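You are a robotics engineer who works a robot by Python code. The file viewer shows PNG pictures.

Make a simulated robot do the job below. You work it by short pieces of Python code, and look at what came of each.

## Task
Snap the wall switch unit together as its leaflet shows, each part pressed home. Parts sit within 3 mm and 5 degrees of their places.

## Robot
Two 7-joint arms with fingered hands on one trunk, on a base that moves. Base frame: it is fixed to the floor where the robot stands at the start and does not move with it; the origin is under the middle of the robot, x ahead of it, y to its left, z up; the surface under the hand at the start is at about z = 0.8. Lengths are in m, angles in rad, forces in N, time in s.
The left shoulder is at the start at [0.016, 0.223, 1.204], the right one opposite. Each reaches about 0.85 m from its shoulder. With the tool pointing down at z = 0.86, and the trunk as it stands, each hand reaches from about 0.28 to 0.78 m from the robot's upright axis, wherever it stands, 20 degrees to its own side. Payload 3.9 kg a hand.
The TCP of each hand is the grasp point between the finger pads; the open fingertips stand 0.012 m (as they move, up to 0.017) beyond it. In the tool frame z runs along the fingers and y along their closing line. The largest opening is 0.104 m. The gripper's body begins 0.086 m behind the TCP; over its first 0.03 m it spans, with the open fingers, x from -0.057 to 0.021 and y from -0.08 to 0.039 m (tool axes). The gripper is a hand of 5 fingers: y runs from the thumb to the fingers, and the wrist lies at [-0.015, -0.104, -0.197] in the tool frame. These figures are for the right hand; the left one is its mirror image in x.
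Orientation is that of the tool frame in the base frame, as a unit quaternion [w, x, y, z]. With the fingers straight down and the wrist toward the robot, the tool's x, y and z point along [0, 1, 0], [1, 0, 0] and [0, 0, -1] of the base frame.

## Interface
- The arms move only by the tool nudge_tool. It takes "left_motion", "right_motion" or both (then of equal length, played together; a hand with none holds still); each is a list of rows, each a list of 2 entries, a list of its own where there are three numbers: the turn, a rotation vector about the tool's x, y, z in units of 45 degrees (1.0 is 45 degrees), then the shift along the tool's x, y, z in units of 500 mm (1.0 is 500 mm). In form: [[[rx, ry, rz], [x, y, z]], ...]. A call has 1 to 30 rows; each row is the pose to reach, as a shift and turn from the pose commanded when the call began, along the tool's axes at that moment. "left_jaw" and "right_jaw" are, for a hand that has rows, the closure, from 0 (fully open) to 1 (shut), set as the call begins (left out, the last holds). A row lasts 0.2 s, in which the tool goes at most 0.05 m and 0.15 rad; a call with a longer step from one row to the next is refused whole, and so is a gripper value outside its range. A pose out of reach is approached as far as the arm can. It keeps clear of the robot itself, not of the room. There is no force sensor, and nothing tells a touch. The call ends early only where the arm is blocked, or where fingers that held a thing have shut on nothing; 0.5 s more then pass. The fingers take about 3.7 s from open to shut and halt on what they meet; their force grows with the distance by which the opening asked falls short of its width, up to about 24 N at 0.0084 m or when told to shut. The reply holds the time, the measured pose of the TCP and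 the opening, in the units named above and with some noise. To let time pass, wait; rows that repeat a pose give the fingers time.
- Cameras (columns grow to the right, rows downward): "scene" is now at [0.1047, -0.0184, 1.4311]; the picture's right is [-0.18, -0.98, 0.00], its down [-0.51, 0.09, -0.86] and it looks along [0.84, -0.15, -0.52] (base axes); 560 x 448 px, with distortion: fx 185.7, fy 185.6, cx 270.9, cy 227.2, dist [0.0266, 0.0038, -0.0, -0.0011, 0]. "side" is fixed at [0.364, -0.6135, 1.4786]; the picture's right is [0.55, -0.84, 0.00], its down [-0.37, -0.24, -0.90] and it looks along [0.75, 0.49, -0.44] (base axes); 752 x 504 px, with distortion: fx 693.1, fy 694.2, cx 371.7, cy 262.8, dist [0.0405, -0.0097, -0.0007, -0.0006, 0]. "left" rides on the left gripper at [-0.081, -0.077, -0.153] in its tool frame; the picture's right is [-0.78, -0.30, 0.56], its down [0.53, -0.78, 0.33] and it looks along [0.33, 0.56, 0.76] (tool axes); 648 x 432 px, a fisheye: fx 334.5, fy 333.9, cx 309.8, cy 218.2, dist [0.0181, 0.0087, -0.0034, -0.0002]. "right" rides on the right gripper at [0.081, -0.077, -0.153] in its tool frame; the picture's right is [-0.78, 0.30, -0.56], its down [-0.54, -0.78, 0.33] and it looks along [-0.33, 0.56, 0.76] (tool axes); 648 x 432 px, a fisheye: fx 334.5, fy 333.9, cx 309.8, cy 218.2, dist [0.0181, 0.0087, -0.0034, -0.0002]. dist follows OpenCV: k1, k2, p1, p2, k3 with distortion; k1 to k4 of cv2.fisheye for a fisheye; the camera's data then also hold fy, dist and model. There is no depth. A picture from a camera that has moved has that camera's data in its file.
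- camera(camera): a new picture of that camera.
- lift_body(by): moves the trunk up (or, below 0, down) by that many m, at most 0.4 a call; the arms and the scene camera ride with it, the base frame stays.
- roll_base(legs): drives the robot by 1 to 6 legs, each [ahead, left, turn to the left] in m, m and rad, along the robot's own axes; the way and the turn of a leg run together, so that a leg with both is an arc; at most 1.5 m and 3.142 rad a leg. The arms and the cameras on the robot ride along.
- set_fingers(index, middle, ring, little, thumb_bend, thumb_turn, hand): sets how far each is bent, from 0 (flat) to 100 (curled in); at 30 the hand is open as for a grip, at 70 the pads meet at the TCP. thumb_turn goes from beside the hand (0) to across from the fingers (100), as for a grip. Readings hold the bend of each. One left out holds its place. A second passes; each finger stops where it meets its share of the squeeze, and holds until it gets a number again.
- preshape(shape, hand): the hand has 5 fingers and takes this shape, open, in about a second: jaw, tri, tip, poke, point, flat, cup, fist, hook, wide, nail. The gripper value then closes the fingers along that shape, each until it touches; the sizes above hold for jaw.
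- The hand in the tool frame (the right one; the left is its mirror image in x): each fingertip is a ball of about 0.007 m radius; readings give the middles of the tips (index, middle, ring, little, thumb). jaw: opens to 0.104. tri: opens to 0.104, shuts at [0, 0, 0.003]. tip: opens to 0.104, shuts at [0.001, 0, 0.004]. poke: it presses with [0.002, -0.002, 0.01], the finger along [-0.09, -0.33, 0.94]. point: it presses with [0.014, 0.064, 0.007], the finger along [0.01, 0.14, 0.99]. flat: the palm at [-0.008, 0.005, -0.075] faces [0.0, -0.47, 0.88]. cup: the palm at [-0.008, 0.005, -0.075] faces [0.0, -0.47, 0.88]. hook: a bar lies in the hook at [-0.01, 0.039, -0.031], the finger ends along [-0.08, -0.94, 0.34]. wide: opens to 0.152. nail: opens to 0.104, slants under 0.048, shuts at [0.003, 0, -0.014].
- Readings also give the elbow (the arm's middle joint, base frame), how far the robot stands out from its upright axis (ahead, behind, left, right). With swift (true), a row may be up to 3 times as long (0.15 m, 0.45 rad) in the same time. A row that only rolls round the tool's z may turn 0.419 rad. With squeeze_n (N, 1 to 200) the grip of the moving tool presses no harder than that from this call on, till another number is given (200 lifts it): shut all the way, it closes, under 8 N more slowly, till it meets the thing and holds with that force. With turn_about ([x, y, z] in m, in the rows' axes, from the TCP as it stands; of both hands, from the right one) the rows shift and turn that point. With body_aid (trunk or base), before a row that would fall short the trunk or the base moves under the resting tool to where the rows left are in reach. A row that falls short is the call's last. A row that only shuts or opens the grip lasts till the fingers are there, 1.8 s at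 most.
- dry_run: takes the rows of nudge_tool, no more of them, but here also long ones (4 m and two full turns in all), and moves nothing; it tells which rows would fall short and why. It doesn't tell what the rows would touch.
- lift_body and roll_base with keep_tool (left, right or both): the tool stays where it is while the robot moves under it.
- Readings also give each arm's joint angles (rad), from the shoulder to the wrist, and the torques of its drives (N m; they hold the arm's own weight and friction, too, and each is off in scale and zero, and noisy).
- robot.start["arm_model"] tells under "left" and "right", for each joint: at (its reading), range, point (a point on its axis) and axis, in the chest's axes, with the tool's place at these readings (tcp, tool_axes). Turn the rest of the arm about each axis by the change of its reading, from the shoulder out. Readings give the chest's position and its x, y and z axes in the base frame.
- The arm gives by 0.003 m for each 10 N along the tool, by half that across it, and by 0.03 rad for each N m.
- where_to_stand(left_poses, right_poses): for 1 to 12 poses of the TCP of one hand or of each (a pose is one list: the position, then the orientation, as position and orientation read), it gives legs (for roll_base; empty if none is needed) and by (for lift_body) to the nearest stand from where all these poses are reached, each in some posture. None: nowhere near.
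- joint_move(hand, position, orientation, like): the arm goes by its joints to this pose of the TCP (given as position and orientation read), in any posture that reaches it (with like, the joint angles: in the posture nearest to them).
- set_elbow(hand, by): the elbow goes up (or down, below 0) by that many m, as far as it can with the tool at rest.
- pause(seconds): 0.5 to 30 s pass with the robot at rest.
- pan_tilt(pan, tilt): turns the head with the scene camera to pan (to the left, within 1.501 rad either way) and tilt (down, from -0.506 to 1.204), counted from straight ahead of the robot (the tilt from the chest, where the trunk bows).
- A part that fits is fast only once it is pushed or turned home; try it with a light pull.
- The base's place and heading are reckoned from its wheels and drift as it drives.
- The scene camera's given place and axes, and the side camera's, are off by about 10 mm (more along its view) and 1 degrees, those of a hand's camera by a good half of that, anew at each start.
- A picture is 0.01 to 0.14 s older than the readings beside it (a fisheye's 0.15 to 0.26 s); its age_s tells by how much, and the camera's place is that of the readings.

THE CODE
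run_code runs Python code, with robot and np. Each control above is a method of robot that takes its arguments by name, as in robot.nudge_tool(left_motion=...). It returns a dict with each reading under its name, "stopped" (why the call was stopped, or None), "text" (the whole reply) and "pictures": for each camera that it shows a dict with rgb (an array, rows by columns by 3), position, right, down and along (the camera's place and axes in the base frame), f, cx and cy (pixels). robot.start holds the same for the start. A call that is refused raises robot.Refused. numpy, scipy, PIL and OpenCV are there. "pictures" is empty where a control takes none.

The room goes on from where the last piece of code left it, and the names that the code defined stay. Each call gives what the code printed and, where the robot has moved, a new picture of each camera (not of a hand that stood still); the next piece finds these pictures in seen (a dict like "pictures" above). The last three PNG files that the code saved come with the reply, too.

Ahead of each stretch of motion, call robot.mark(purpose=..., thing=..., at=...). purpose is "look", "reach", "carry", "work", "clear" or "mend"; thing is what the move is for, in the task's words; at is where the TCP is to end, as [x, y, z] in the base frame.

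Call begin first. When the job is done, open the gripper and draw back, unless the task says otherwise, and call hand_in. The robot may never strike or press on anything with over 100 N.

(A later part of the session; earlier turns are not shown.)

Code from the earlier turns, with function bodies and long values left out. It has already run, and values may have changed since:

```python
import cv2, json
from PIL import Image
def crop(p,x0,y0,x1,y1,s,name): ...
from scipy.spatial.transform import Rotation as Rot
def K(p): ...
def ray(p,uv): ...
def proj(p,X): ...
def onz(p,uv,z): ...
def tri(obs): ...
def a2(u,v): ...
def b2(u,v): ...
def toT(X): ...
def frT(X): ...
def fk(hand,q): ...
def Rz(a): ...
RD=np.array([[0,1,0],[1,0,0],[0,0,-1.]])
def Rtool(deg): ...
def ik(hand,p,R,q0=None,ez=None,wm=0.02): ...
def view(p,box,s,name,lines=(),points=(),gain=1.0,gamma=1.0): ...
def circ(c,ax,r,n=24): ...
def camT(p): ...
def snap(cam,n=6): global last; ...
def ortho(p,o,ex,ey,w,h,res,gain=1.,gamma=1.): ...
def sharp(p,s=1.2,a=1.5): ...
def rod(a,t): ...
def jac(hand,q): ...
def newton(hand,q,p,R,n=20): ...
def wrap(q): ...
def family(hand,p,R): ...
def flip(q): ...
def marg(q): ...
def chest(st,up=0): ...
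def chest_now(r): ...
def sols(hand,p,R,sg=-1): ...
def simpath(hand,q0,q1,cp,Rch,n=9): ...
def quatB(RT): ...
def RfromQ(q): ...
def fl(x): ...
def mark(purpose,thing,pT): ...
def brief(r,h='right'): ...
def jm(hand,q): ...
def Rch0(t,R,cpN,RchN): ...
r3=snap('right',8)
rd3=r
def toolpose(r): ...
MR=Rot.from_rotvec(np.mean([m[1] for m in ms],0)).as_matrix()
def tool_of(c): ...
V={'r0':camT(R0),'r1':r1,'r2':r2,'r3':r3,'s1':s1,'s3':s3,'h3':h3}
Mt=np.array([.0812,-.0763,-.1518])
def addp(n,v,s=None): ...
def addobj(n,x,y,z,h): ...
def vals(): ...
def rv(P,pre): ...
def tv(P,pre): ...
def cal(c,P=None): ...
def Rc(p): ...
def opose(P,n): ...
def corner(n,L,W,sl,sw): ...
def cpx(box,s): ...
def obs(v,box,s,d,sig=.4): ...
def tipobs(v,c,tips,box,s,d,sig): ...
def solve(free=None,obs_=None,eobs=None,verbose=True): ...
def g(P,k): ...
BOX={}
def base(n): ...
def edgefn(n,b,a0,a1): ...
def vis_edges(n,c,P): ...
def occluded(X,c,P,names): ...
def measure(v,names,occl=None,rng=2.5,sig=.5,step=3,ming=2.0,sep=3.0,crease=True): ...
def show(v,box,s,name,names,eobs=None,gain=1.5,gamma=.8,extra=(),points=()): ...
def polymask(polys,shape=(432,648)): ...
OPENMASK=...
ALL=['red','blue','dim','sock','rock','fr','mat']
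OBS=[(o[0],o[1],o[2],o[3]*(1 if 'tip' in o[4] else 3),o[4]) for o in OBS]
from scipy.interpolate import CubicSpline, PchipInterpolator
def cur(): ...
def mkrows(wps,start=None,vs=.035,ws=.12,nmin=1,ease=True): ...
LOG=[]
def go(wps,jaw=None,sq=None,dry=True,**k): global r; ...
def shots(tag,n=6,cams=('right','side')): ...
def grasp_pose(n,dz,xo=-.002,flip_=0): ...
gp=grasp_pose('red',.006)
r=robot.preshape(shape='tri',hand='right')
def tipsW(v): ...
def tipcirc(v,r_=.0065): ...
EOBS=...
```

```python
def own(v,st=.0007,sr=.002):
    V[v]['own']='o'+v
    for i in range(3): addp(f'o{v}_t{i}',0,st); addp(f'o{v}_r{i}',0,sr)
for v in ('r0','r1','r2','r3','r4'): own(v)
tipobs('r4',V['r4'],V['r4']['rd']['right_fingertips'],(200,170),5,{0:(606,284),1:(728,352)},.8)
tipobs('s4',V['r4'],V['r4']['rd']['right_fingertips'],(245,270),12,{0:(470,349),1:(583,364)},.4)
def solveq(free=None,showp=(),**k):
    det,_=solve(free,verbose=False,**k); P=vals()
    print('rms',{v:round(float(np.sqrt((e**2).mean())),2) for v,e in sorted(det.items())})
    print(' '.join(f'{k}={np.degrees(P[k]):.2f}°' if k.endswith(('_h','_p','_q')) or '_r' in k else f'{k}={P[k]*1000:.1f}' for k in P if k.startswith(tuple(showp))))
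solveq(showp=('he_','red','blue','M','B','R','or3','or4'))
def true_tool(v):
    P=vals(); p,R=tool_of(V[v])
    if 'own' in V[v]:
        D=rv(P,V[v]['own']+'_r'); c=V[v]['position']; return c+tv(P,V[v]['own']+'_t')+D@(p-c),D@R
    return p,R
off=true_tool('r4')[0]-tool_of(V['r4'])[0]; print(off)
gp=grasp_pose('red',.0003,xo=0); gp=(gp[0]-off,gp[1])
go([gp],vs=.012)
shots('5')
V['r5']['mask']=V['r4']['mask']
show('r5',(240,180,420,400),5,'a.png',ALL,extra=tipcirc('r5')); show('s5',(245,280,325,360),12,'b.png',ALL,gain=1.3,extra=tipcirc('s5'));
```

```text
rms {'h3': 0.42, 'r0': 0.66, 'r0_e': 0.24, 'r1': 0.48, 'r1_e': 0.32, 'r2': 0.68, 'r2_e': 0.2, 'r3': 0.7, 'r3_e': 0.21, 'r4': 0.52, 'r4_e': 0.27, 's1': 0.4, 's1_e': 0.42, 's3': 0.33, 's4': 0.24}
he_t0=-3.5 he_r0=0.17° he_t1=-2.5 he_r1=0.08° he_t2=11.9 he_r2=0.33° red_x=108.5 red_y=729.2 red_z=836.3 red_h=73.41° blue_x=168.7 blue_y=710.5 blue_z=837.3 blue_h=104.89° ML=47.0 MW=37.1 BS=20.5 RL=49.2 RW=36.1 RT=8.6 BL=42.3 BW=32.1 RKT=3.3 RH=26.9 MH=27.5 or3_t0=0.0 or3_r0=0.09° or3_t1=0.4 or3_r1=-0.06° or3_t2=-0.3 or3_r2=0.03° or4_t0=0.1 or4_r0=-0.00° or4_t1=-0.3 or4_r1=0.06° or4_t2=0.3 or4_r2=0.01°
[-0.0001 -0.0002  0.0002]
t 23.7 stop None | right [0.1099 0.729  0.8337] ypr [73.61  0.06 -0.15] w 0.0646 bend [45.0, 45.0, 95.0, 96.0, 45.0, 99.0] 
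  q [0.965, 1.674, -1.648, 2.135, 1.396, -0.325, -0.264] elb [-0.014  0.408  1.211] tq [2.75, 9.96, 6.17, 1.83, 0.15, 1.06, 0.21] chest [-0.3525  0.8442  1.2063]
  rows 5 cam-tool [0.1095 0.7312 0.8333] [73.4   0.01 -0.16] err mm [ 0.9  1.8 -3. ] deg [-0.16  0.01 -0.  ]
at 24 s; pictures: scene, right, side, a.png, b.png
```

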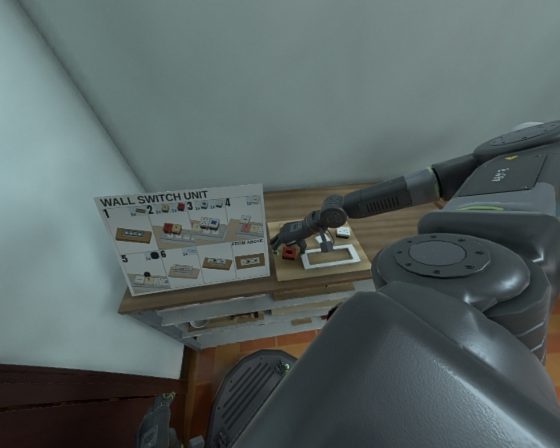

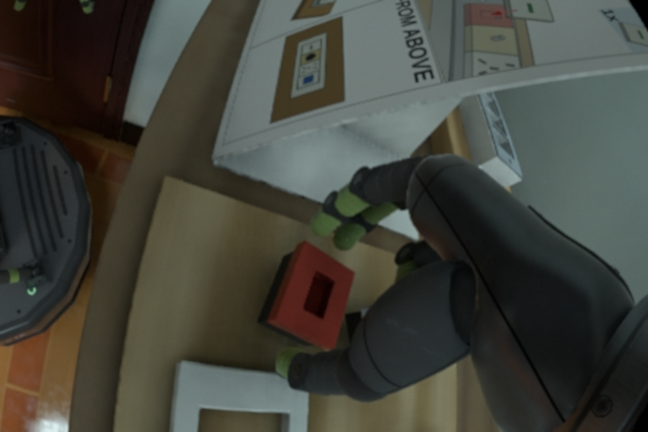

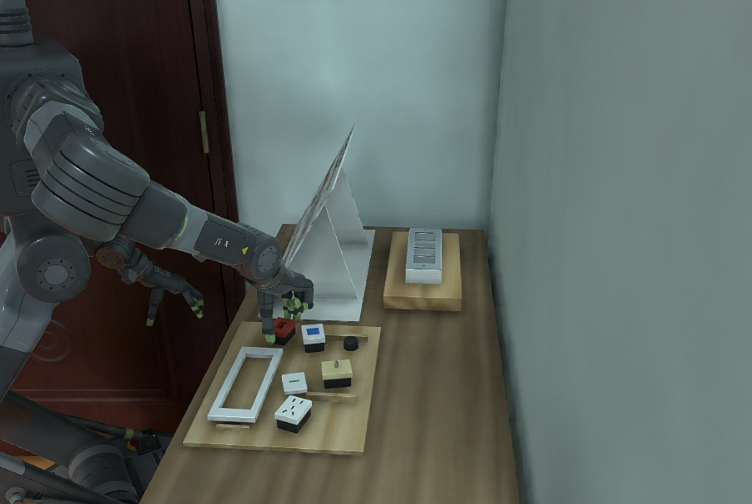

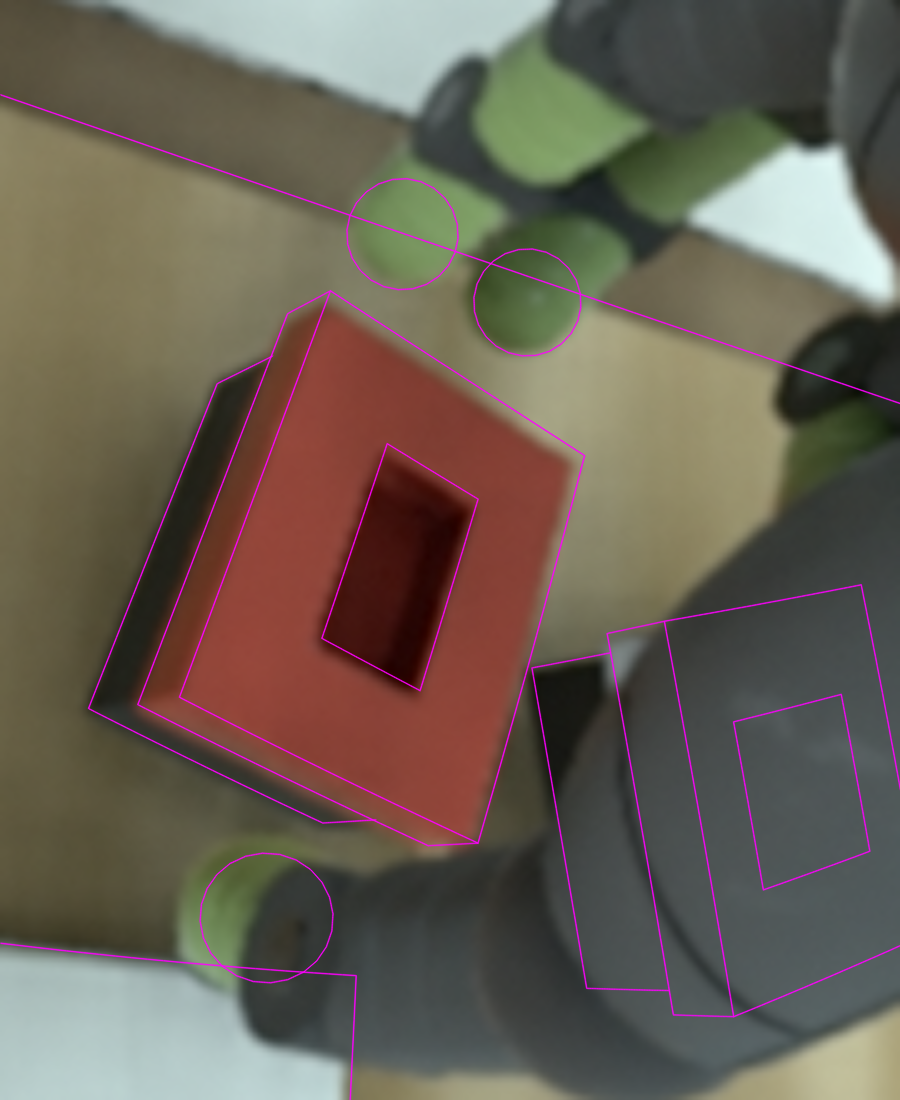

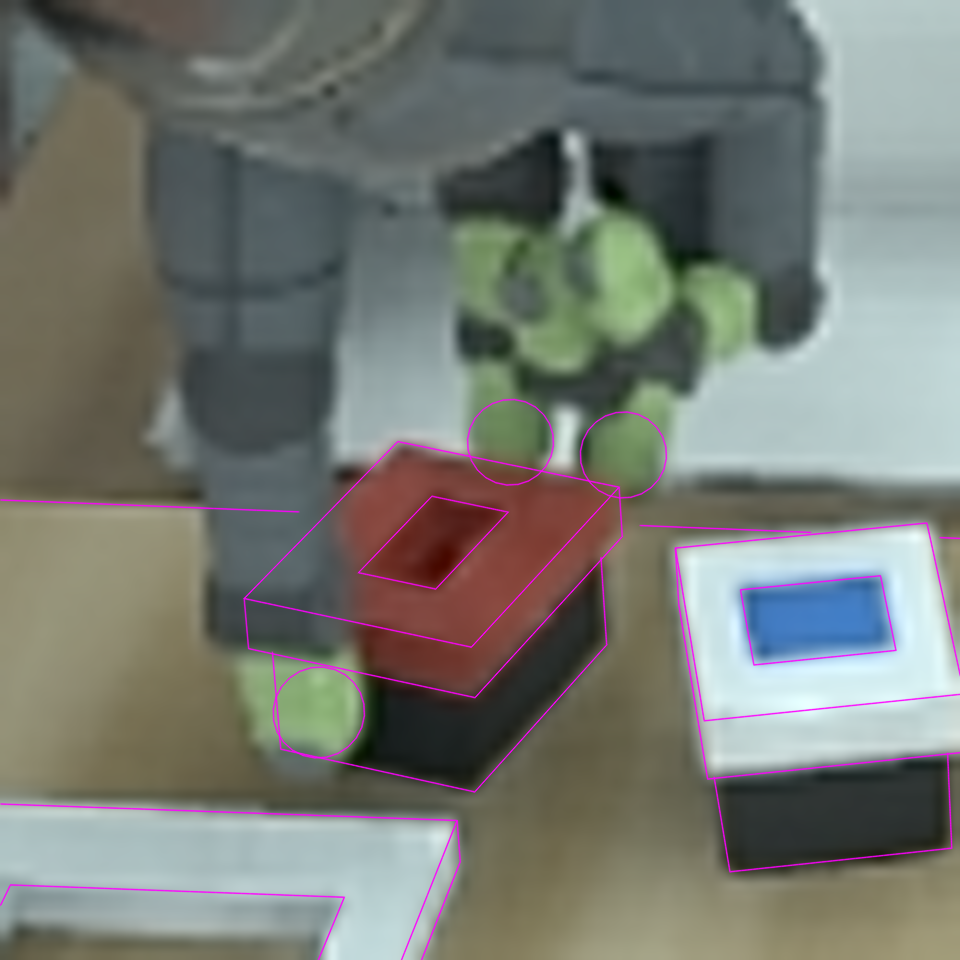

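```python
for v in ('r4','r5'): print(v,tool_of(V[v])[0],toT(V[v]['rd']['right_position']))
print(cur()[0])
own('r5',.003,.005)
ownp=lambda v:[f'o{v}_{k}{i}' for k in 'tr' for i in range(3)]
for rng in (4,2):
    E=measure('r5',ALL,rng=rng); solve(ownp('r5'),[],E,verbose=rng==2)
print(true_tool('r5')[0])
def fkW(rd):
    cp,Rch=chest_now(rd); t,R,pts,ax=fk('right',rd['right_joint angles']); return Rch@t+cp,Rch@R,pts@Rch.T+cp,ax@Rch.T
for rd in [rd3]+LOG: print(fkW(rd)[0],toT(rd['right_position']))
print(LOG[-1]['text'])
```

```text
r4 [0.1064 0.7275 0.8725] [0.1067 0.7275 0.8715]
r5 [0.1095 0.7312 0.8333] [0.1099 0.729  0.8337]
[0.1095 0.7312 0.8333]
rms {'r5_e': 0.33}
or5_t0=-0.2±0.2 or5_t1=-0.0±0.4 or5_t2=1.6±0.2 or5_r0=0.03°±0.11 or5_r1=-0.02°±0.09 or5_r2=0.16°±0.06
[0.1092 0.7316 0.835 ]
[0.1091 0.7001 0.9535] [0.111  0.7015 0.9516]
[0.1059 0.7261 0.8736] [0.1067 0.7275 0.8715]
[0.1076 0.7284 0.8358] [0.1099 0.729  0.8337]
t: 23.7
left_position: [1.3296, 0.5902, 0.5982]
left_orientation: [0.001, 0.896, 0.444, -0.002]
left_width: 0.1037
left_shape: jaw
left_bend: [30.0, 30.0, 30.0, 30.0, 30.0, 97.0]
left_fingertips: [[-0.0058, 0.0579, 0.0032], [0.0112, 0.0595, 0.004], [0.0282, 0.0594, 0.0], [0.0428, 0.0569, -0.0192], [-0.0005, -0.0592, 0.002]]
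left_joint angles: [-0.501, 0.351, -0.398, 1.803, -0.236, -0.595, 0.527]
left_joint torques: [-1.37, 0.67, 0.33, 4.96, -0.03, 0.78, -0.21]
left_elbow: [1.1021, 0.8913, 0.9292]
right_position: [1.1503, 0.0902, 0.8337]
right_orientation: [-0.001, 0.632, 0.775, -0.001]
right_width: 0.0646
right_shape: tri
right_bend: [45.0, 45.0, 95.0, 96.0, 45.0, 99.0]
right_fingertips: [[0.0093, 0.0383, 0.0047], [-0.0092, 0.0397, 0.0038], [-0.0255, -0.0067, -0.0546], [-0.0362, -0.0075, -0.0615], [-0.0009, -0.0404, 0.0034]]
right_joint angles: [0.965, 1.674, -1.648, 2.135, 1.396, -0.325, -0.264]
right_joint torques: [2.75, 9.96, 6.17, 1.83, 0.15, 1.06, 0.21]
right_elbow: [0.8092, 0.0489, 1.2113]
right joints allow a turn about the tool's z of: [0.0, 0.0]
trunk travel left (down, up): [-0.32, 0.072]
robot x, y, heading: [1.0597, 0.5411, -0.476]
stands out: [0.354, 0.357, 0.398, 0.617]
chest position: [1.0349, 0.5526, 1.2063]
chest axes: [[0.8884, -0.4587, -0.0182], [0.4588, 0.8886, 0.0014], [0.0156, -0.0096, 0.9998]]
head pan, tilt: [-0.749, 0.85]
at 24 s; pictures: none, as the robot has not moved
```

```python
CMD=[np.array([0.1092,0.7311,0.8342]),Rtool(73.5)]
def go(wps,jaw=None,sq=None,dry=True,hold=0,**k):
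    global r
    rows,poses=mkrows(wps,start=CMD,**k); rows+=[rows[-1]]*hold
    if dry and len(rows)>3:
        d=robot.dry_run(right_motion=rows)
        if 'every row is in reach' not in d['text']: print('DRY:',d['text']); raise RuntimeError('dry run')
    a=dict(right_motion=rows)
    if jaw is not None: a['right_jaw']=jaw
    if sq is not None: a['squeeze_n']=sq
    r=robot.nudge_tool(**a); brief(r); p,R=cur(); CMD[:]=[np.array(wps[-1][0],float),wps[-1][1]]
    print('  rows',len(rows),'cmd',CMD[0],'cam err',((p-CMD[0])*1000).round(1),'read err',((toT(r['right_position'])-CMD[0])*1000).round(1),'deg',np.degrees(Rot.from_matrix(R@CMD[1].T).as_rotvec()).round(2),'\n  tips',[r['right_fingertips'][i] for i in (0,1,4)])
    if r['stopped']: print(r['text'])
    LOG.append({**{k:v for k,v in r.items() if k!='pictures'},'cmd':(CMD[0].copy(),CMD[1].copy())}); return r
def shots(tag,n=6,cams=('right','side')):
    for cam in cams:
        c=snap(cam,n); c['rd']=LOG[-1]; v={'right':'r','side':'s','scene':'h'}[cam]+tag; V[v]=c
        if cam=='right':
            p1,R1=tool_of(c); p2,R2=toolpose(LOG[-1]); p3,R3=CMD
            w=[1,1,1.5 if np.linalg.norm((p1+p2)/2-p3)<.004 else 0]
            p=np.average([p1,p2,p3],0,w); R=Rot.from_matrix([R1,R2,R3]).mean([1,1,w[2]/2]).as_matrix()
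            c['raw']=(p1,R1); c['position']=p+R@Mt; c['right'],c['down'],c['along']=(R@MR).T; own(v,.0008,.0025)
go([grasp_pose('red',.0002,xo=0)],jaw=1.0,sq=10,hold=4)
shots('6')
show('r6',(240,180,420,400),5,'a.png',ALL,extra=tipcirc('r6')); show('s6',(245,280,325,360),12,'b.png',ALL,gain=1.3,extra=tipcirc('s6'));
```

```text
t 25.2 stop None | right [0.1092 0.7285 0.8363] ypr [73.61 -0.09 -0.21] w 0.0422 bend [54.0, 54.0, 97.0, 98.0, 54.0, 100.0] 
  q [0.965, 1.681, -1.644, 2.14, 1.407, -0.326, -0.274] elb [-0.017  0.408  1.214] tq [2.44, 9.22, 6.31, 1.62, 0.23, 1.01, 0.19] chest [-0.3527  0.8442  1.2063]
  rows 5 cmd [0.1085 0.7292 0.8365] cam err [1.4 0.1 0.1] read err [ 0.7 -0.7 -0.2] deg [-0.11 -0.12  0.01] 
  tips [[0.0091, 0.0269, 0.0044], [-0.0089, 0.0282, 0.0038], [0.0003, -0.0304, 0.0033]]
at 25 s; pictures: scene, right, side, a.png, b.png
```

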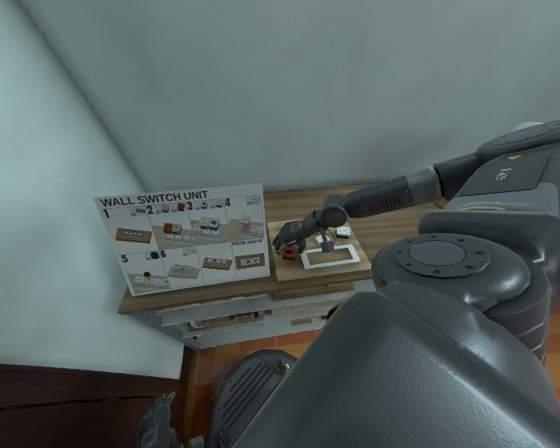

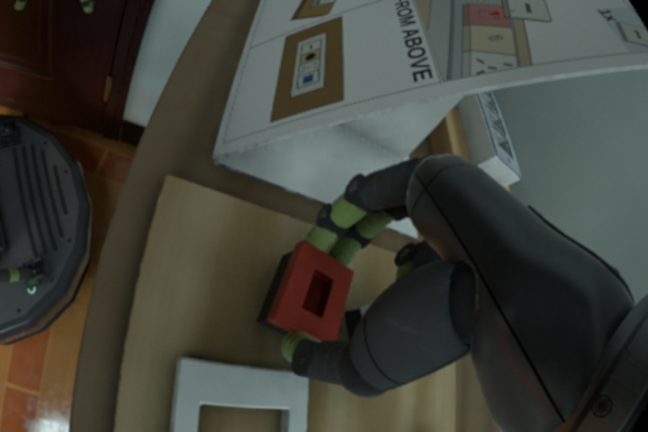

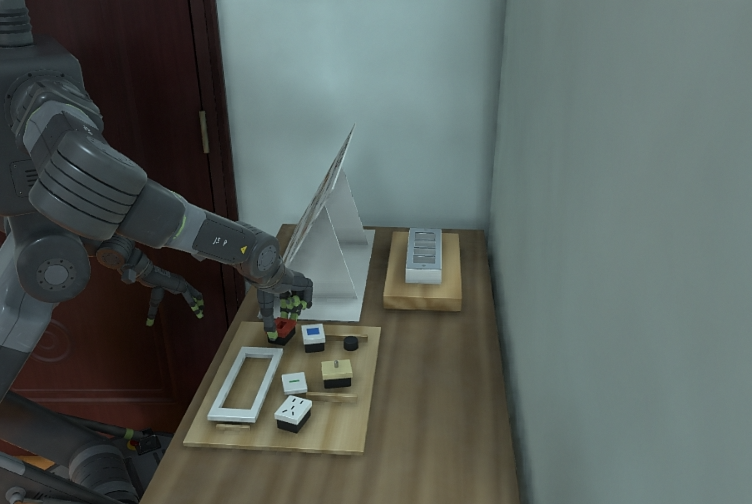

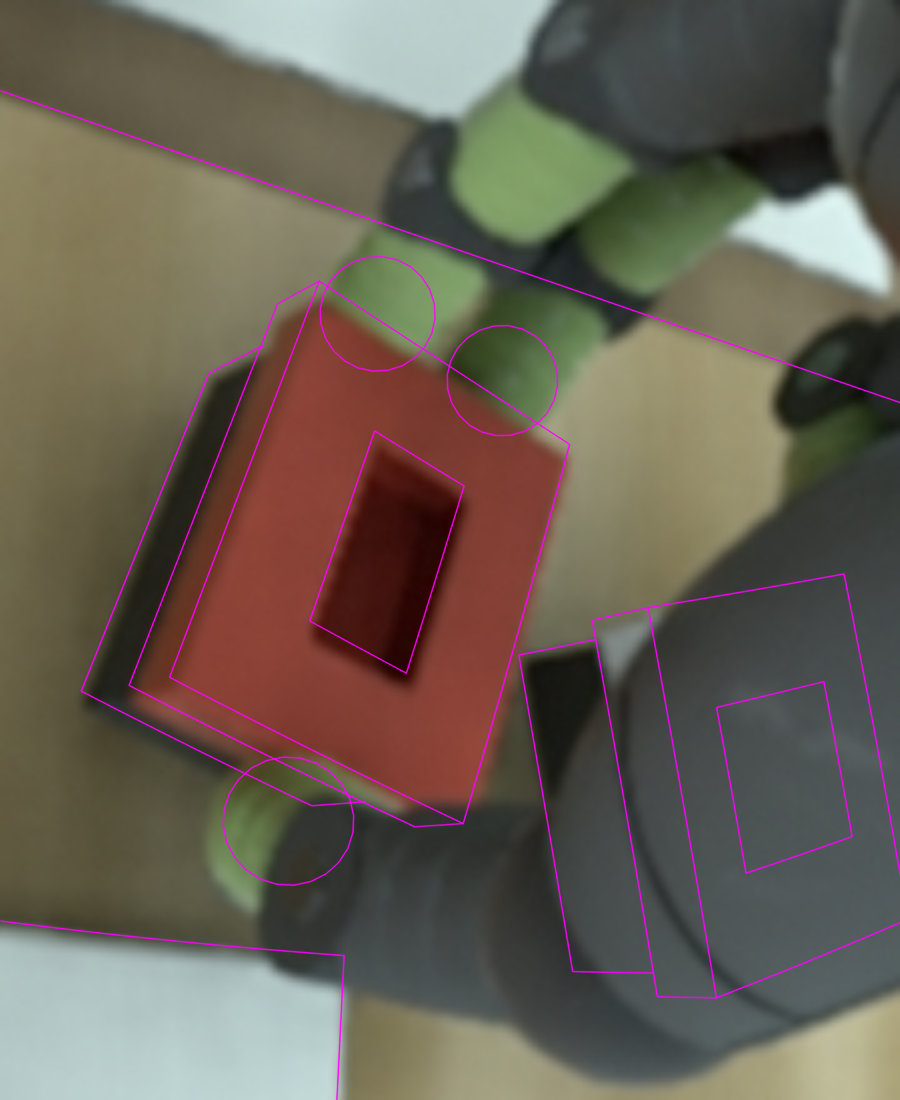

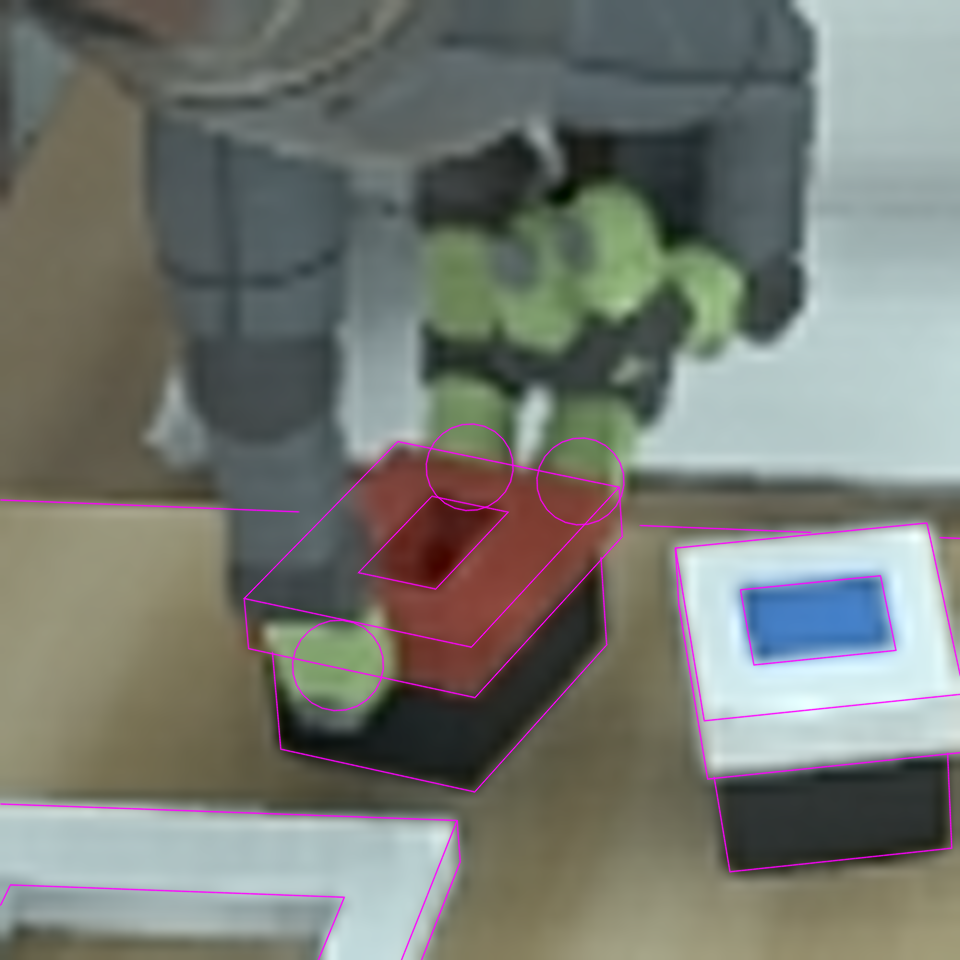

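```python
C=lambda v:cal(V[v])
print('leaf top near',tri([(C('r3'),(537,112)),(C('r2'),(567,122)),(C('s1'),(333,189))]))
print('leaf bot near',tri([(C('r3'),(178,193)),(C('r1'),(227,342)),(C('s1'),(258,316))]))
print('leaf top far',tri([(C('h3'),(95,197)),(C('s1'),(355,123))]),onz(C('s1'),[(355,123)],1.062))
f=cpx((375,215),11)
for z in (.86,.865): print('unit',z,onz(C('s1'),[f(338,592),f(738,603),f(737,153),f(380,145),f(417,527),f(662,535),f(667,197),f(441,187)],z)[:,:2].tolist())
print(onz(C('s1'),[f(334,748),f(730,758),f(90,888),f(957,917),f(920,205),f(197,183)],.832)[:,:2].tolist(),onz(C('s1'),[f(97,1028),f(948,1058)],.803))
view(V['r5'],(420,80,550,200),8,'a.png',gain=1.6,gamma=.8)
def simq(poses,q0=None):
    q=np.array(r['right_joint angles'] if q0 is None else q0); cp,Rch=chest_now(r); out=[]
    for p,R in poses:
        q,ok=newton('right',q,Rch.T@(p-cp),Rch.T@R); t,Rr,pts,ax=fk('right',q); out.append((q.copy(),pts@Rch.T+cp,ax@Rch.T,ok))
    return out
rows,poses=mkrows([(CMD[0],CMD[1])],start=tool_of(r3),vs=.02); print(simq(poses,rd3['right_joint angles'])[-1][0],r['right_joint angles'])
```

```text
leaf top near (array([0.1986, 0.8076, 1.0639]), [array([-0.6, -0.5]), array([0.3, 0.3]), array([-0., -0.])])
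leaf bot near (array([0.0465, 0.8049, 0.8056]), [array([0.2, 0.7]), array([ 0.5, -0.9]), array([-0.7,  0.1])])
leaf top far (array([0.1947, 1.2272, 1.0661]), [array([1.1, 1.2]), array([ 0.6, -1.4])]) [[0.1929 1.2301 1.062 ]]
unit 0.86 [[0.3215607414889052, 0.9158702502085052], [0.3929672276634474, 0.9165628890817705], [0.3944062191722568, 1.114643362254403], [0.32248506142658795, 1.113787559540853], [0.3349321688543091, 0.942725908487478], [0.37943065419745736, 0.9425857006729537], [0.3803428624882246, 1.0921141854045375], [0.3353337771407622, 1.0939323096095548]]
unit 0.865 [[0.32185247527722693, 0.9061514022698258], [0.3926886506839148, 0.9068385091609308], [0.3941161492262405, 1.1033369492045848], [0.32276941283773863, 1.102487981633455], [0.3351171074561344, 0.9327925692341457], [0.3792601913966373, 0.93265348123423], [0.3801651140437799, 1.0809877088399988], [0.33551550816940334, 1.0827913120138468]]
[[0.3215513101496637, 0.9089326861350555], [0.3925862820721567, 0.9101751442825221], [0.2811389482775017, 0.8547650453609819], [0.4311958924884877, 0.8552772827029169], [0.43362982584853493, 1.1539015870798566], [0.28337377587010204, 1.1549021053638449]] [[0.2823 0.8562 0.803 ]
 [0.4312 0.8566 0.803 ]]
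[ 0.9958  1.6732 -1.6731  2.1331  1.4022 -0.3289 -0.2676] [0.965, 1.681, -1.644, 2.14, 1.407, -0.326, -0.274]
at 25 s; pictures: a.png
```

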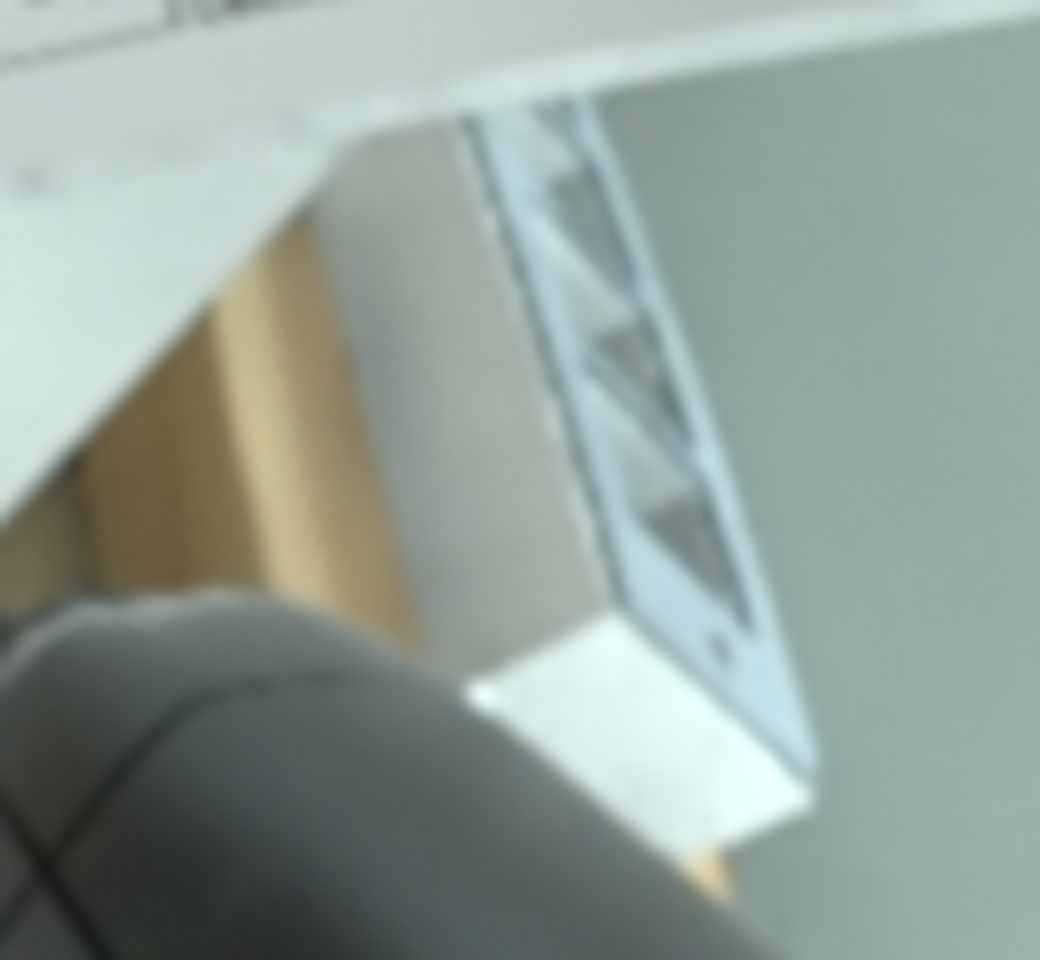

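```python
LA,LB,LC,LD=np.array([[.0465,.805,.805],[.2,.807,1.065],[.196,1.229,1.065],[.042,1.227,.805]])
uu,vv=np.meshgrid(np.linspace(0,1,31),np.linspace(0,1,85)); LEAF=(LA+(LB-LA)*uu[...,None])*(1-vv[...,None])+(LD+(LC-LD)*uu[...,None])*vv[...,None]; LEAF=LEAF.reshape(-1,3)
LEAF=np.r_[LEAF,np.linspace([.183,.89,1.03],[.228,.89,.805],30),np.linspace([.18,1.145,1.03],[.226,1.145,.805],30)]
def dcyl(X,c,a,rr,h):
    d=X-c; z=d@a; rad=np.linalg.norm(d-np.outer(z,a),axis=1); q=np.c_[rad-rr,np.abs(z)-h]
    return (np.linalg.norm(np.maximum(q,0),axis=1)+np.minimum(q.max(1),0)).min()
def dbox(X,c,A,h):
    q=np.abs((X-c)@np.array(A).T)-h; return (np.linalg.norm(np.maximum(q,0),axis=1)+np.minimum(q.max(1),0)).min()
def clear(p,R,pts,ax):
    w=p+R@[-.015,-.104,-.197]; sh=w-pts[5]; pts=pts+sh
    d=dict(wrist=dcyl(LEAF,w,ax[5],.039,.037),fore=dbox(LEAF,w-.12*ax[4],[ax[4],ax[5],np.cross(ax[4],ax[5])],[.09,.033,.036]),
      elb=dcyl(LEAF,(pts[3]+pts[4])/2,ax[4],.06,.11),j7=dcyl(LEAF,w+.06*ax[6],ax[6],.038,.05),cam=np.linalg.norm(LEAF-(p+R@[.085,-.082,-.16]),axis=1).min()-.028,
      hand=dbox(LEAF,p+R@[-.017,0,-.06],R.T,[.041,.07,.07]),up=dcyl(LEAF,(pts[1]+pts[3])/2,ax[2],.06,.2))
    k=min(d,key=d.get); return round(d[k],3),k
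def check(wps,every=2,q0=None,start=None,**k):
    rows,poses=mkrows(wps,start=start or CMD,**k); sim=simq(poses,q0)
    for i,((p,R),(q,pts,ax,ok)) in enumerate(zip(poses,sim)):
        if i%every==0 or i==len(poses)-1: print(i,p.round(3),round(np.degrees(np.arctan2(R[1,1],R[0,1]))),q.round(2),'m',round(marg(q),2),'elb',pts[3].round(2),clear(p,R,pts,ax),ok)
    return sim[-1][0]
W=[([.112,.725,.885],Rtool(73)),([.22,.70,.94],Rtool(45)),([.36,.76,.95],Rtool(12)),([.375,.92,.945],Rtool(0)),([.365,1.064,.925],Rtool(0)),([.358,1.064,.875],Rtool(0))]
check(W,vs=.04,ws=.13);
```

```text
0 [0.109 0.727 0.858] 73 [ 0.99  1.72 -1.61  2.17  1.47 -0.38 -0.31] m 0.34 elb [-0.03  0.4   1.22] (np.float64(0.005), 'hand') True
2 [0.147 0.716 0.917] 65 [ 1.07  1.8  -1.47  2.17  1.56 -0.54 -0.21] m 0.34 elb [-0.05  0.39  1.23] (np.float64(0.017), 'hand') True
4 [0.202 0.703 0.937] 50 [ 1.1   1.76 -1.41  2.08  1.42 -0.61  0.12] m 0.44 elb [-0.04  0.39  1.23] (np.float64(0.045), 'hand') True
6 [0.263 0.702 0.944] 35 [ 1.13  1.65 -1.36  1.94  1.25 -0.73  0.44] m 0.57 elb [-0.01  0.41  1.21] (np.float64(0.078), 'cam') True
8 [0.331 0.727 0.949] 20 [ 1.18  1.43 -1.3   1.74  1.08 -0.92  0.73] m 0.77 elb [0.04 0.45 1.19] (np.float64(0.03), 'cam') True
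10 [0.367 0.794 0.95 ] 8 [ 1.24  1.17 -1.29  1.59  0.9  -1.14  1.  ] m 0.86 elb [0.09 0.52 1.16] (np.float64(0.059), 'cam') True
12 [0.373 0.874 0.947] 1 [ 1.28  0.92 -1.3   1.45  0.8  -1.29  1.17] m 0.72 elb [0.12 0.59 1.15] (np.float64(0.045), 'fore') True
14 [0.375 0.953 0.943] 0 [ 1.32  0.68 -1.32  1.25  0.75 -1.33  1.21] m 0.68 elb [0.13 0.67 1.14] (np.float64(0.016), 'elb') True
16 [0.372 1.033 0.936] 0 [ 1.36  0.44 -1.34  0.98  0.72 -1.3   1.21] m 0.71 elb [0.12 0.75 1.14] (np.float64(0.012), 'elb') True
18 [0.359 1.065 0.891] 0 [ 1.31  0.32 -1.36  0.84  0.68 -1.22  1.25] m 0.72 elb [0.1  0.79 1.12] (np.float64(-0.011), 'elb') True
19 [0.358 1.064 0.875] 0 [ 1.28  0.31 -1.37  0.82  0.67 -1.2   1.26] m 0.71 elb [0.1  0.79 1.11] (np.float64(-0.019), 'fore') True
at 25 s; pictures: none, as the robot has not moved
```

```python
def best(p,R,cp,Rch,allp=False):
    out=[]
    for q,pts,ax in family('right',Rch.T@(np.array(p)-cp),Rch.T@R):
        q=wrap(q); q=q if q[5]<0 else flip(q)
        if marg(q)>.05: out.append((clear(np.array(p),R,pts@Rch.T+cp,ax@Rch.T),round(marg(q),2),q.round(2),(Rch@pts[3]+cp).round(3)))
    if allp: return out
    return max(out,key=lambda o:o[0][0]) if out else None
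cp,Rch=chest_now(r)
for o in best([.358,1.064,.875],Rtool(0),cp,Rch,True)[::2]: print(o)
for up in (0,.035,.07):
    for a in (1.064,1.026,.95): print(up,a,best([.358,a,.875],Rtool(0),cp+[0,0,up],Rch))
for st in [(-.315,.86,45),(-.315,.86,55),(-.315,.82,65),(-.315,.8,80)]:
    for up in (0,.07): print(st,up,best([.358,1.064,.875],Rtool(0),*chest(st,up)))
```

```text
((np.float64(-0.009), 'fore'), np.float64(0.05), array([ 1.65, -0.35,  2.42,  0.82, -2.72, -0.48,  0.7 ]), array([0.006, 0.942, 1.211]))
((np.float64(-0.032), 'fore'), np.float64(0.11), array([ 1.03, -0.29,  0.55,  0.82, -0.91, -1.11,  0.49]), array([-0.015,  0.911,  1.052]))
((np.float64(-0.032), 'fore'), np.float64(0.17), array([ 0.99, -0.23,  0.37,  0.82, -0.76, -1.17,  0.55]), array([-0.006,  0.896,  1.042]))
((np.float64(-0.033), 'fore'), np.float64(0.24), array([ 0.97, -0.16,  0.19,  0.82, -0.61, -1.22,  0.61]), array([0.005, 0.88 , 1.035]))
((np.float64(-0.032), 'fore'), np.float64(0.32), array([ 0.97, -0.09,  0.01,  0.82, -0.46, -1.26,  0.68]), array([0.017, 0.864, 1.032]))
((np.float64(-0.032), 'fore'), np.float64(0.39), array([ 0.97, -0.01, -0.17,  0.82, -0.3 , -1.29,  0.76]), array([0.03 , 0.848, 1.033]))
((np.float64(-0.032), 'fore'), np.float64(0.46), array([ 0.99,  0.06, -0.35,  0.82, -0.15, -1.31,  0.84]), array([0.044, 0.833, 1.037]))
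((np.float64(-0.033), 'fore'), np.float64(0.53), array([ 1.02,  0.12, -0.53,  0.82,  0.  , -1.31,  0.92]), array([0.057, 0.82 , 1.046]))
((np.float64(-0.033), 'fore'), np.float64(0.58), array([ 1.06,  0.18, -0.71,  0.82,  0.15, -1.3 ,  1.  ]), array([0.07 , 0.809, 1.057]))
((np.float64(-0.033), 'fore'), np.float64(0.63), array([ 1.12,  0.23, -0.89,  0.82,  0.3 , -1.29,  1.08]), array([0.081, 0.8  , 1.071]))
((np.float64(-0.028), 'fore'), np.float64(0.67), array([ 1.18,  0.27, -1.08,  0.82,  0.45, -1.26,  1.16]), array([0.091, 0.794, 1.087]))
((np.float64(-0.022), 'fore'), np.float64(0.7), array([ 1.25,  0.3 , -1.27,  0.82,  0.59, -1.22,  1.23]), array([0.098, 0.791, 1.104]))
((np.float64(-0.016), 'fore'), np.float64(0.71), array([ 1.32,  0.31, -1.46,  0.82,  0.74, -1.18,  1.29]), array([0.104, 0.79 , 1.123]))
((np.float64(-0.009), 'fore'), np.float64(0.72), array([ 1.39,  0.31, -1.65,  0.82,  0.88, -1.12,  1.35]), array([0.108, 0.792, 1.142]))
((np.float64(-0.004), 'fore'), np.float64(0.7), array([ 1.46,  0.3 , -1.84,  0.82,  1.02, -1.06,  1.4 ]), array([0.11 , 0.797, 1.16 ]))
((np.float64(0.001), 'fore'), np.float64(0.54), array([ 1.53,  0.28, -2.02,  0.82,  1.17, -0.99,  1.44]), array([0.109, 0.805, 1.178]))
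((np.float64(0.006), 'fore'), np.float64(0.36), array([ 1.59,  0.24, -2.21,  0.82,  1.31, -0.92,  1.47]), array([0.106, 0.814, 1.195]))
((np.float64(0.008), 'fore'), np.float64(0.18), array([ 1.64,  0.2 , -2.39,  0.82,  1.47, -0.85,  1.48]), array([0.101, 0.826, 1.21 ]))
((np.float64(-0.008), 'fore'), np.float64(0.06), array([ 1.67, -0.33,  2.47,  0.82, -2.8 , -0.47,  0.74]), array([0.009, 0.94 , 1.215]))
0 1.064 ((np.float64(0.009), 'fore'), np.float64(0.09), array([ 1.67,  0.17, -2.48,  0.82,  1.55, -0.81,  1.49]), array([0.097, 0.833, 1.216]))
0 1.026 ((np.float64(0.012), 'wrist'), np.float64(0.18), array([ 1.7 ,  0.32, -2.39,  1.01,  1.36, -0.84,  1.58]), array([0.115, 0.789, 1.226]))
0 0.95 ((np.float64(0.011), 'wrist'), np.float64(0.47), array([ 1.63,  0.63, -2.1 ,  1.27,  1.02, -0.97,  1.58]), array([0.134, 0.691, 1.206]))
0.035 1.064 ((np.float64(0.009), 'fore'), np.float64(0.16), array([ 1.56,  0.16, -2.41,  0.73,  1.47, -0.8 ,  1.48]), array([0.095, 0.835, 1.218]))
0.035 1.026 ((np.float64(0.012), 'wrist'), np.float64(0.34), array([ 1.56,  0.34, -2.22,  0.94,  1.21, -0.87,  1.56]), array([0.117, 0.784, 1.22 ]))
0.035 0.95 ((np.float64(0.011), 'wrist'), np.float64(0.54), array([ 1.51,  0.62, -2.02,  1.21,  0.95, -0.96,  1.58]), array([0.132, 0.694, 1.211]))
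0.07 1.064 ((np.float64(0.007), 'fore'), np.float64(0.15), array([ 1.46,  0.12, -2.42,  0.6 ,  1.5 , -0.76,  1.45]), array([0.085, 0.846, 1.221]))
0.07 1.026 ((np.float64(0.012), 'wrist'), np.float64(0.32), array([ 1.48,  0.3 , -2.24,  0.84,  1.2 , -0.82,  1.57]), array([0.11 , 0.796, 1.23 ]))
0.07 0.95 ((np.float64(0.011), 'wrist'), np.float64(0.62), array([ 1.4 ,  0.6 , -1.94,  1.13,  0.88, -0.93,  1.58]), array([0.128, 0.7  , 1.216]))
(-0.315, 0.86, 45) 0 ((np.float64(0.01), 'wrist'), np.float64(0.57), array([ 1.57,  0.63, -2.  ,  1.23,  1.  , -1.12,  1.67]), array([0.175, 0.782, 1.192]))
(-0.315, 0.86, 45) 0.07 ((np.float64(0.01), 'wrist'), np.float64(0.73), array([ 1.35,  0.59, -1.84,  1.09,  0.85, -1.07,  1.66]), array([0.165, 0.79 , 1.202]))
(-0.315, 0.86, 55) 0 ((np.float64(0.009), 'wrist'), np.float64(0.69), array([ 1.51,  0.94, -1.88,  1.43,  0.88, -1.21,  1.72]), array([0.203, 0.771, 1.182]))
(-0.315, 0.86, 55) 0.07 ((np.float64(0.009), 'fore'), np.float64(0.09), array([ 1.68, -0.12,  2.48,  1.31, -2.04, -0.11,  0.05]), array([0.041, 1.029, 1.287]))
(-0.315, 0.82, 65) 0 ((np.float64(0.008), 'wrist'), np.float64(0.74), array([ 1.42,  1.11, -1.76,  1.48,  0.84, -1.27,  1.74]), array([0.219, 0.766, 1.174]))
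(-0.315, 0.82, 65) 0.07 ((np.float64(0.009), 'wrist'), np.float64(0.77), array([ 1.04,  1.03, -1.4 ,  1.36,  0.67, -1.23,  1.72]), array([0.207, 0.77 , 1.181]))
(-0.315, 0.8, 80) 0 ((np.float64(0.01), 'fore'), np.float64(0.06), array([ 2.02,  0.34,  2.49,  1.64,  0.71, -0.05, -2.94]), array([0.074, 1.036, 1.316]))
(-0.315, 0.8, 80) 0.07 ((np.float64(0.008), 'elb'), np.float64(0.72), array([ 0.25,  1.26, -0.55,  1.52,  0.59, -1.29,  1.72]), array([0.218, 0.764, 1.171]))
at 25 s; pictures: none, as the robot has not moved
```

```python
def armlines(rd,p=None,R=None):
    t,Rr,pts,ax=fkW(rd)
    if p is None: p,R=toolpose(rd)
    w=p+R@[-.015,-.104,-.197]; b=np.cross(ax[4],ax[5])
    L=[circ(w+s*.037*ax[5],ax[5],.039) for s in (1,-1)]
    for s1_ in (1,-1):
        for s2_ in (1,-1): L.append([w-t_*ax[4]+s1_*.033*ax[5]+s2_*.036*b for t_ in (.03,.21)])
    return L
view(C('s3'),(90,120,330,300),5,'a.png',lines=armlines(rd3)+[[LA,LB,LC,LD]],gain=1.5,gamma=.7)
view(C('h3'),(320,130,540,230),6,'b.png',lines=armlines(rd3),gain=1.3,gamma=.7)
qlift=check([([.115,.72,.90],Rtool(70))],every=9)
look=(np.array([.385,.89,.945]),Rtool(0))
for o in best(*look,cp,Rch,True)[-14::2]: 
    print(o); check([([.375,1.0,.94],Rtool(0)),([.362,1.064,.92],Rtool(0)),([.358,1.064,.88],Rtool(0))],every=99,q0=o[2],start=look)
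```

```text
0 [0.112 0.725 0.868] 72 [ 1.    1.74 -1.59  2.19  1.47 -0.4  -0.28] m 0.33 elb [-0.03  0.4   1.23] (np.float64(0.008), 'hand') True
1 [0.115 0.72  0.9  ] 70 [ 1.04  1.81 -1.53  2.23  1.54 -0.47 -0.28] m 0.29 elb [-0.05  0.39  1.24] (np.float64(0.012), 'hand') True
((np.float64(0.041), 'fore'), np.float64(0.7), array([ 1.27,  0.85, -1.26,  1.35,  0.77, -1.3 ,  1.15]), array([0.12 , 0.618, 1.139]))
0 [0.384 0.908 0.945] 0 [ 1.28  0.8  -1.26  1.32  0.76 -1.31  1.16] m 0.69 elb [0.12 0.63 1.14] (np.float64(0.034), 'elb') True
7 [0.358 1.064 0.88 ] 0 [ 1.28  0.31 -1.33  0.83  0.65 -1.22  1.25] m 0.71 elb [0.1  0.79 1.11] (np.float64(-0.018), 'fore') True
((np.float64(0.048), 'fore'), np.float64(0.77), array([ 1.39,  0.86, -1.45,  1.35,  0.85, -1.24,  1.21]), array([0.124, 0.616, 1.163]))
0 [0.384 0.908 0.945] 0 [ 1.39  0.81 -1.45  1.32  0.84 -1.25  1.22] m 0.76 elb [0.13 0.63 1.16] (np.float64(0.044), 'fore') True
7 [0.358 1.064 0.88 ] 0 [ 1.34  0.32 -1.5   0.83  0.77 -1.17  1.3 ] m 0.72 elb [0.11 0.79 1.13] (np.float64(-0.012), 'elb') True
((np.float64(0.055), 'fore'), np.float64(0.83), array([ 1.51,  0.86, -1.65,  1.35,  0.93, -1.17,  1.27]), array([0.127, 0.618, 1.187]))
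0 [0.384 0.908 0.945] 0 [ 1.51  0.81 -1.65  1.32  0.93 -1.18  1.28] m 0.82 elb [0.13 0.63 1.19] (np.float64(0.052), 'fore') True
7 [0.358 1.064 0.88 ] 0 [ 1.4   0.32 -1.67  0.83  0.9  -1.12  1.35] m 0.72 elb [0.11 0.79 1.15] (np.float64(-0.006), 'fore') True
((np.float64(0.061), 'fore'), np.float64(0.72), array([ 1.63,  0.85, -1.85,  1.35,  1.01, -1.1 ,  1.33]), array([0.128, 0.622, 1.21 ]))
0 [0.384 0.908 0.945] 0 [ 1.63  0.8  -1.85  1.32  1.01 -1.11  1.34] m 0.72 elb [0.13 0.64 1.21] (np.float64(0.06), 'fore') True
7 [0.358 1.064 0.88 ] 0 [ 1.47  0.31 -1.84  0.83  1.02 -1.07  1.39] m 0.71 elb [0.11 0.8  1.16] (np.float64(-0.001), 'fore') True
((np.float64(0.066), 'fore'), np.float64(0.52), array([ 1.75,  0.82, -2.04,  1.35,  1.09, -1.02,  1.38]), array([0.128, 0.63 , 1.234]))
0 [0.384 0.908 0.945] 0 [ 1.74  0.77 -2.04  1.32  1.1  -1.03  1.39] m 0.53 elb [0.13 0.65 1.23] (np.float64(0.066), 'fore') True
7 [0.358 1.064 0.88 ] 0 [ 1.53  0.29 -2.    0.83  1.15 -1.01  1.43] m 0.57 elb [0.11 0.8  1.18] (np.float64(0.004), 'fore') True
((np.float64(0.069), 'wrist'), np.float64(0.33), array([ 1.85,  0.77, -2.24,  1.35,  1.17, -0.94,  1.42]), array([0.127, 0.641, 1.258]))
0 [0.384 0.908 0.945] 0 [ 1.84  0.72 -2.23  1.32  1.19 -0.95  1.43] m 0.34 elb [0.13 0.66 1.26] (np.float64(0.069), 'wrist') True
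7 [0.358 1.064 0.88 ] 0 [ 1.58  0.26 -2.16  0.83  1.28 -0.95  1.46] m 0.41 elb [0.11 0.81 1.19] (np.float64(0.008), 'fore') True
((np.float64(0.071), 'wrist'), np.float64(0.14), array([ 1.94,  0.71, -2.42,  1.35,  1.26, -0.84,  1.47]), array([0.124, 0.656, 1.282]))
0 [0.384 0.908 0.945] 0 [ 1.92  0.66 -2.41  1.32  1.28 -0.85  1.47] m 0.16 elb [0.13 0.67 1.28] (np.float64(0.07), 'wrist') True
7 [0.358 1.064 0.88 ] 0 [ 1.63  0.22 -2.31  0.83  1.4  -0.89  1.48] m 0.26 elb [0.1  0.82 1.21] (np.float64(0.011), 'fore') True
at 25 s; pictures: a.png, b.png
```

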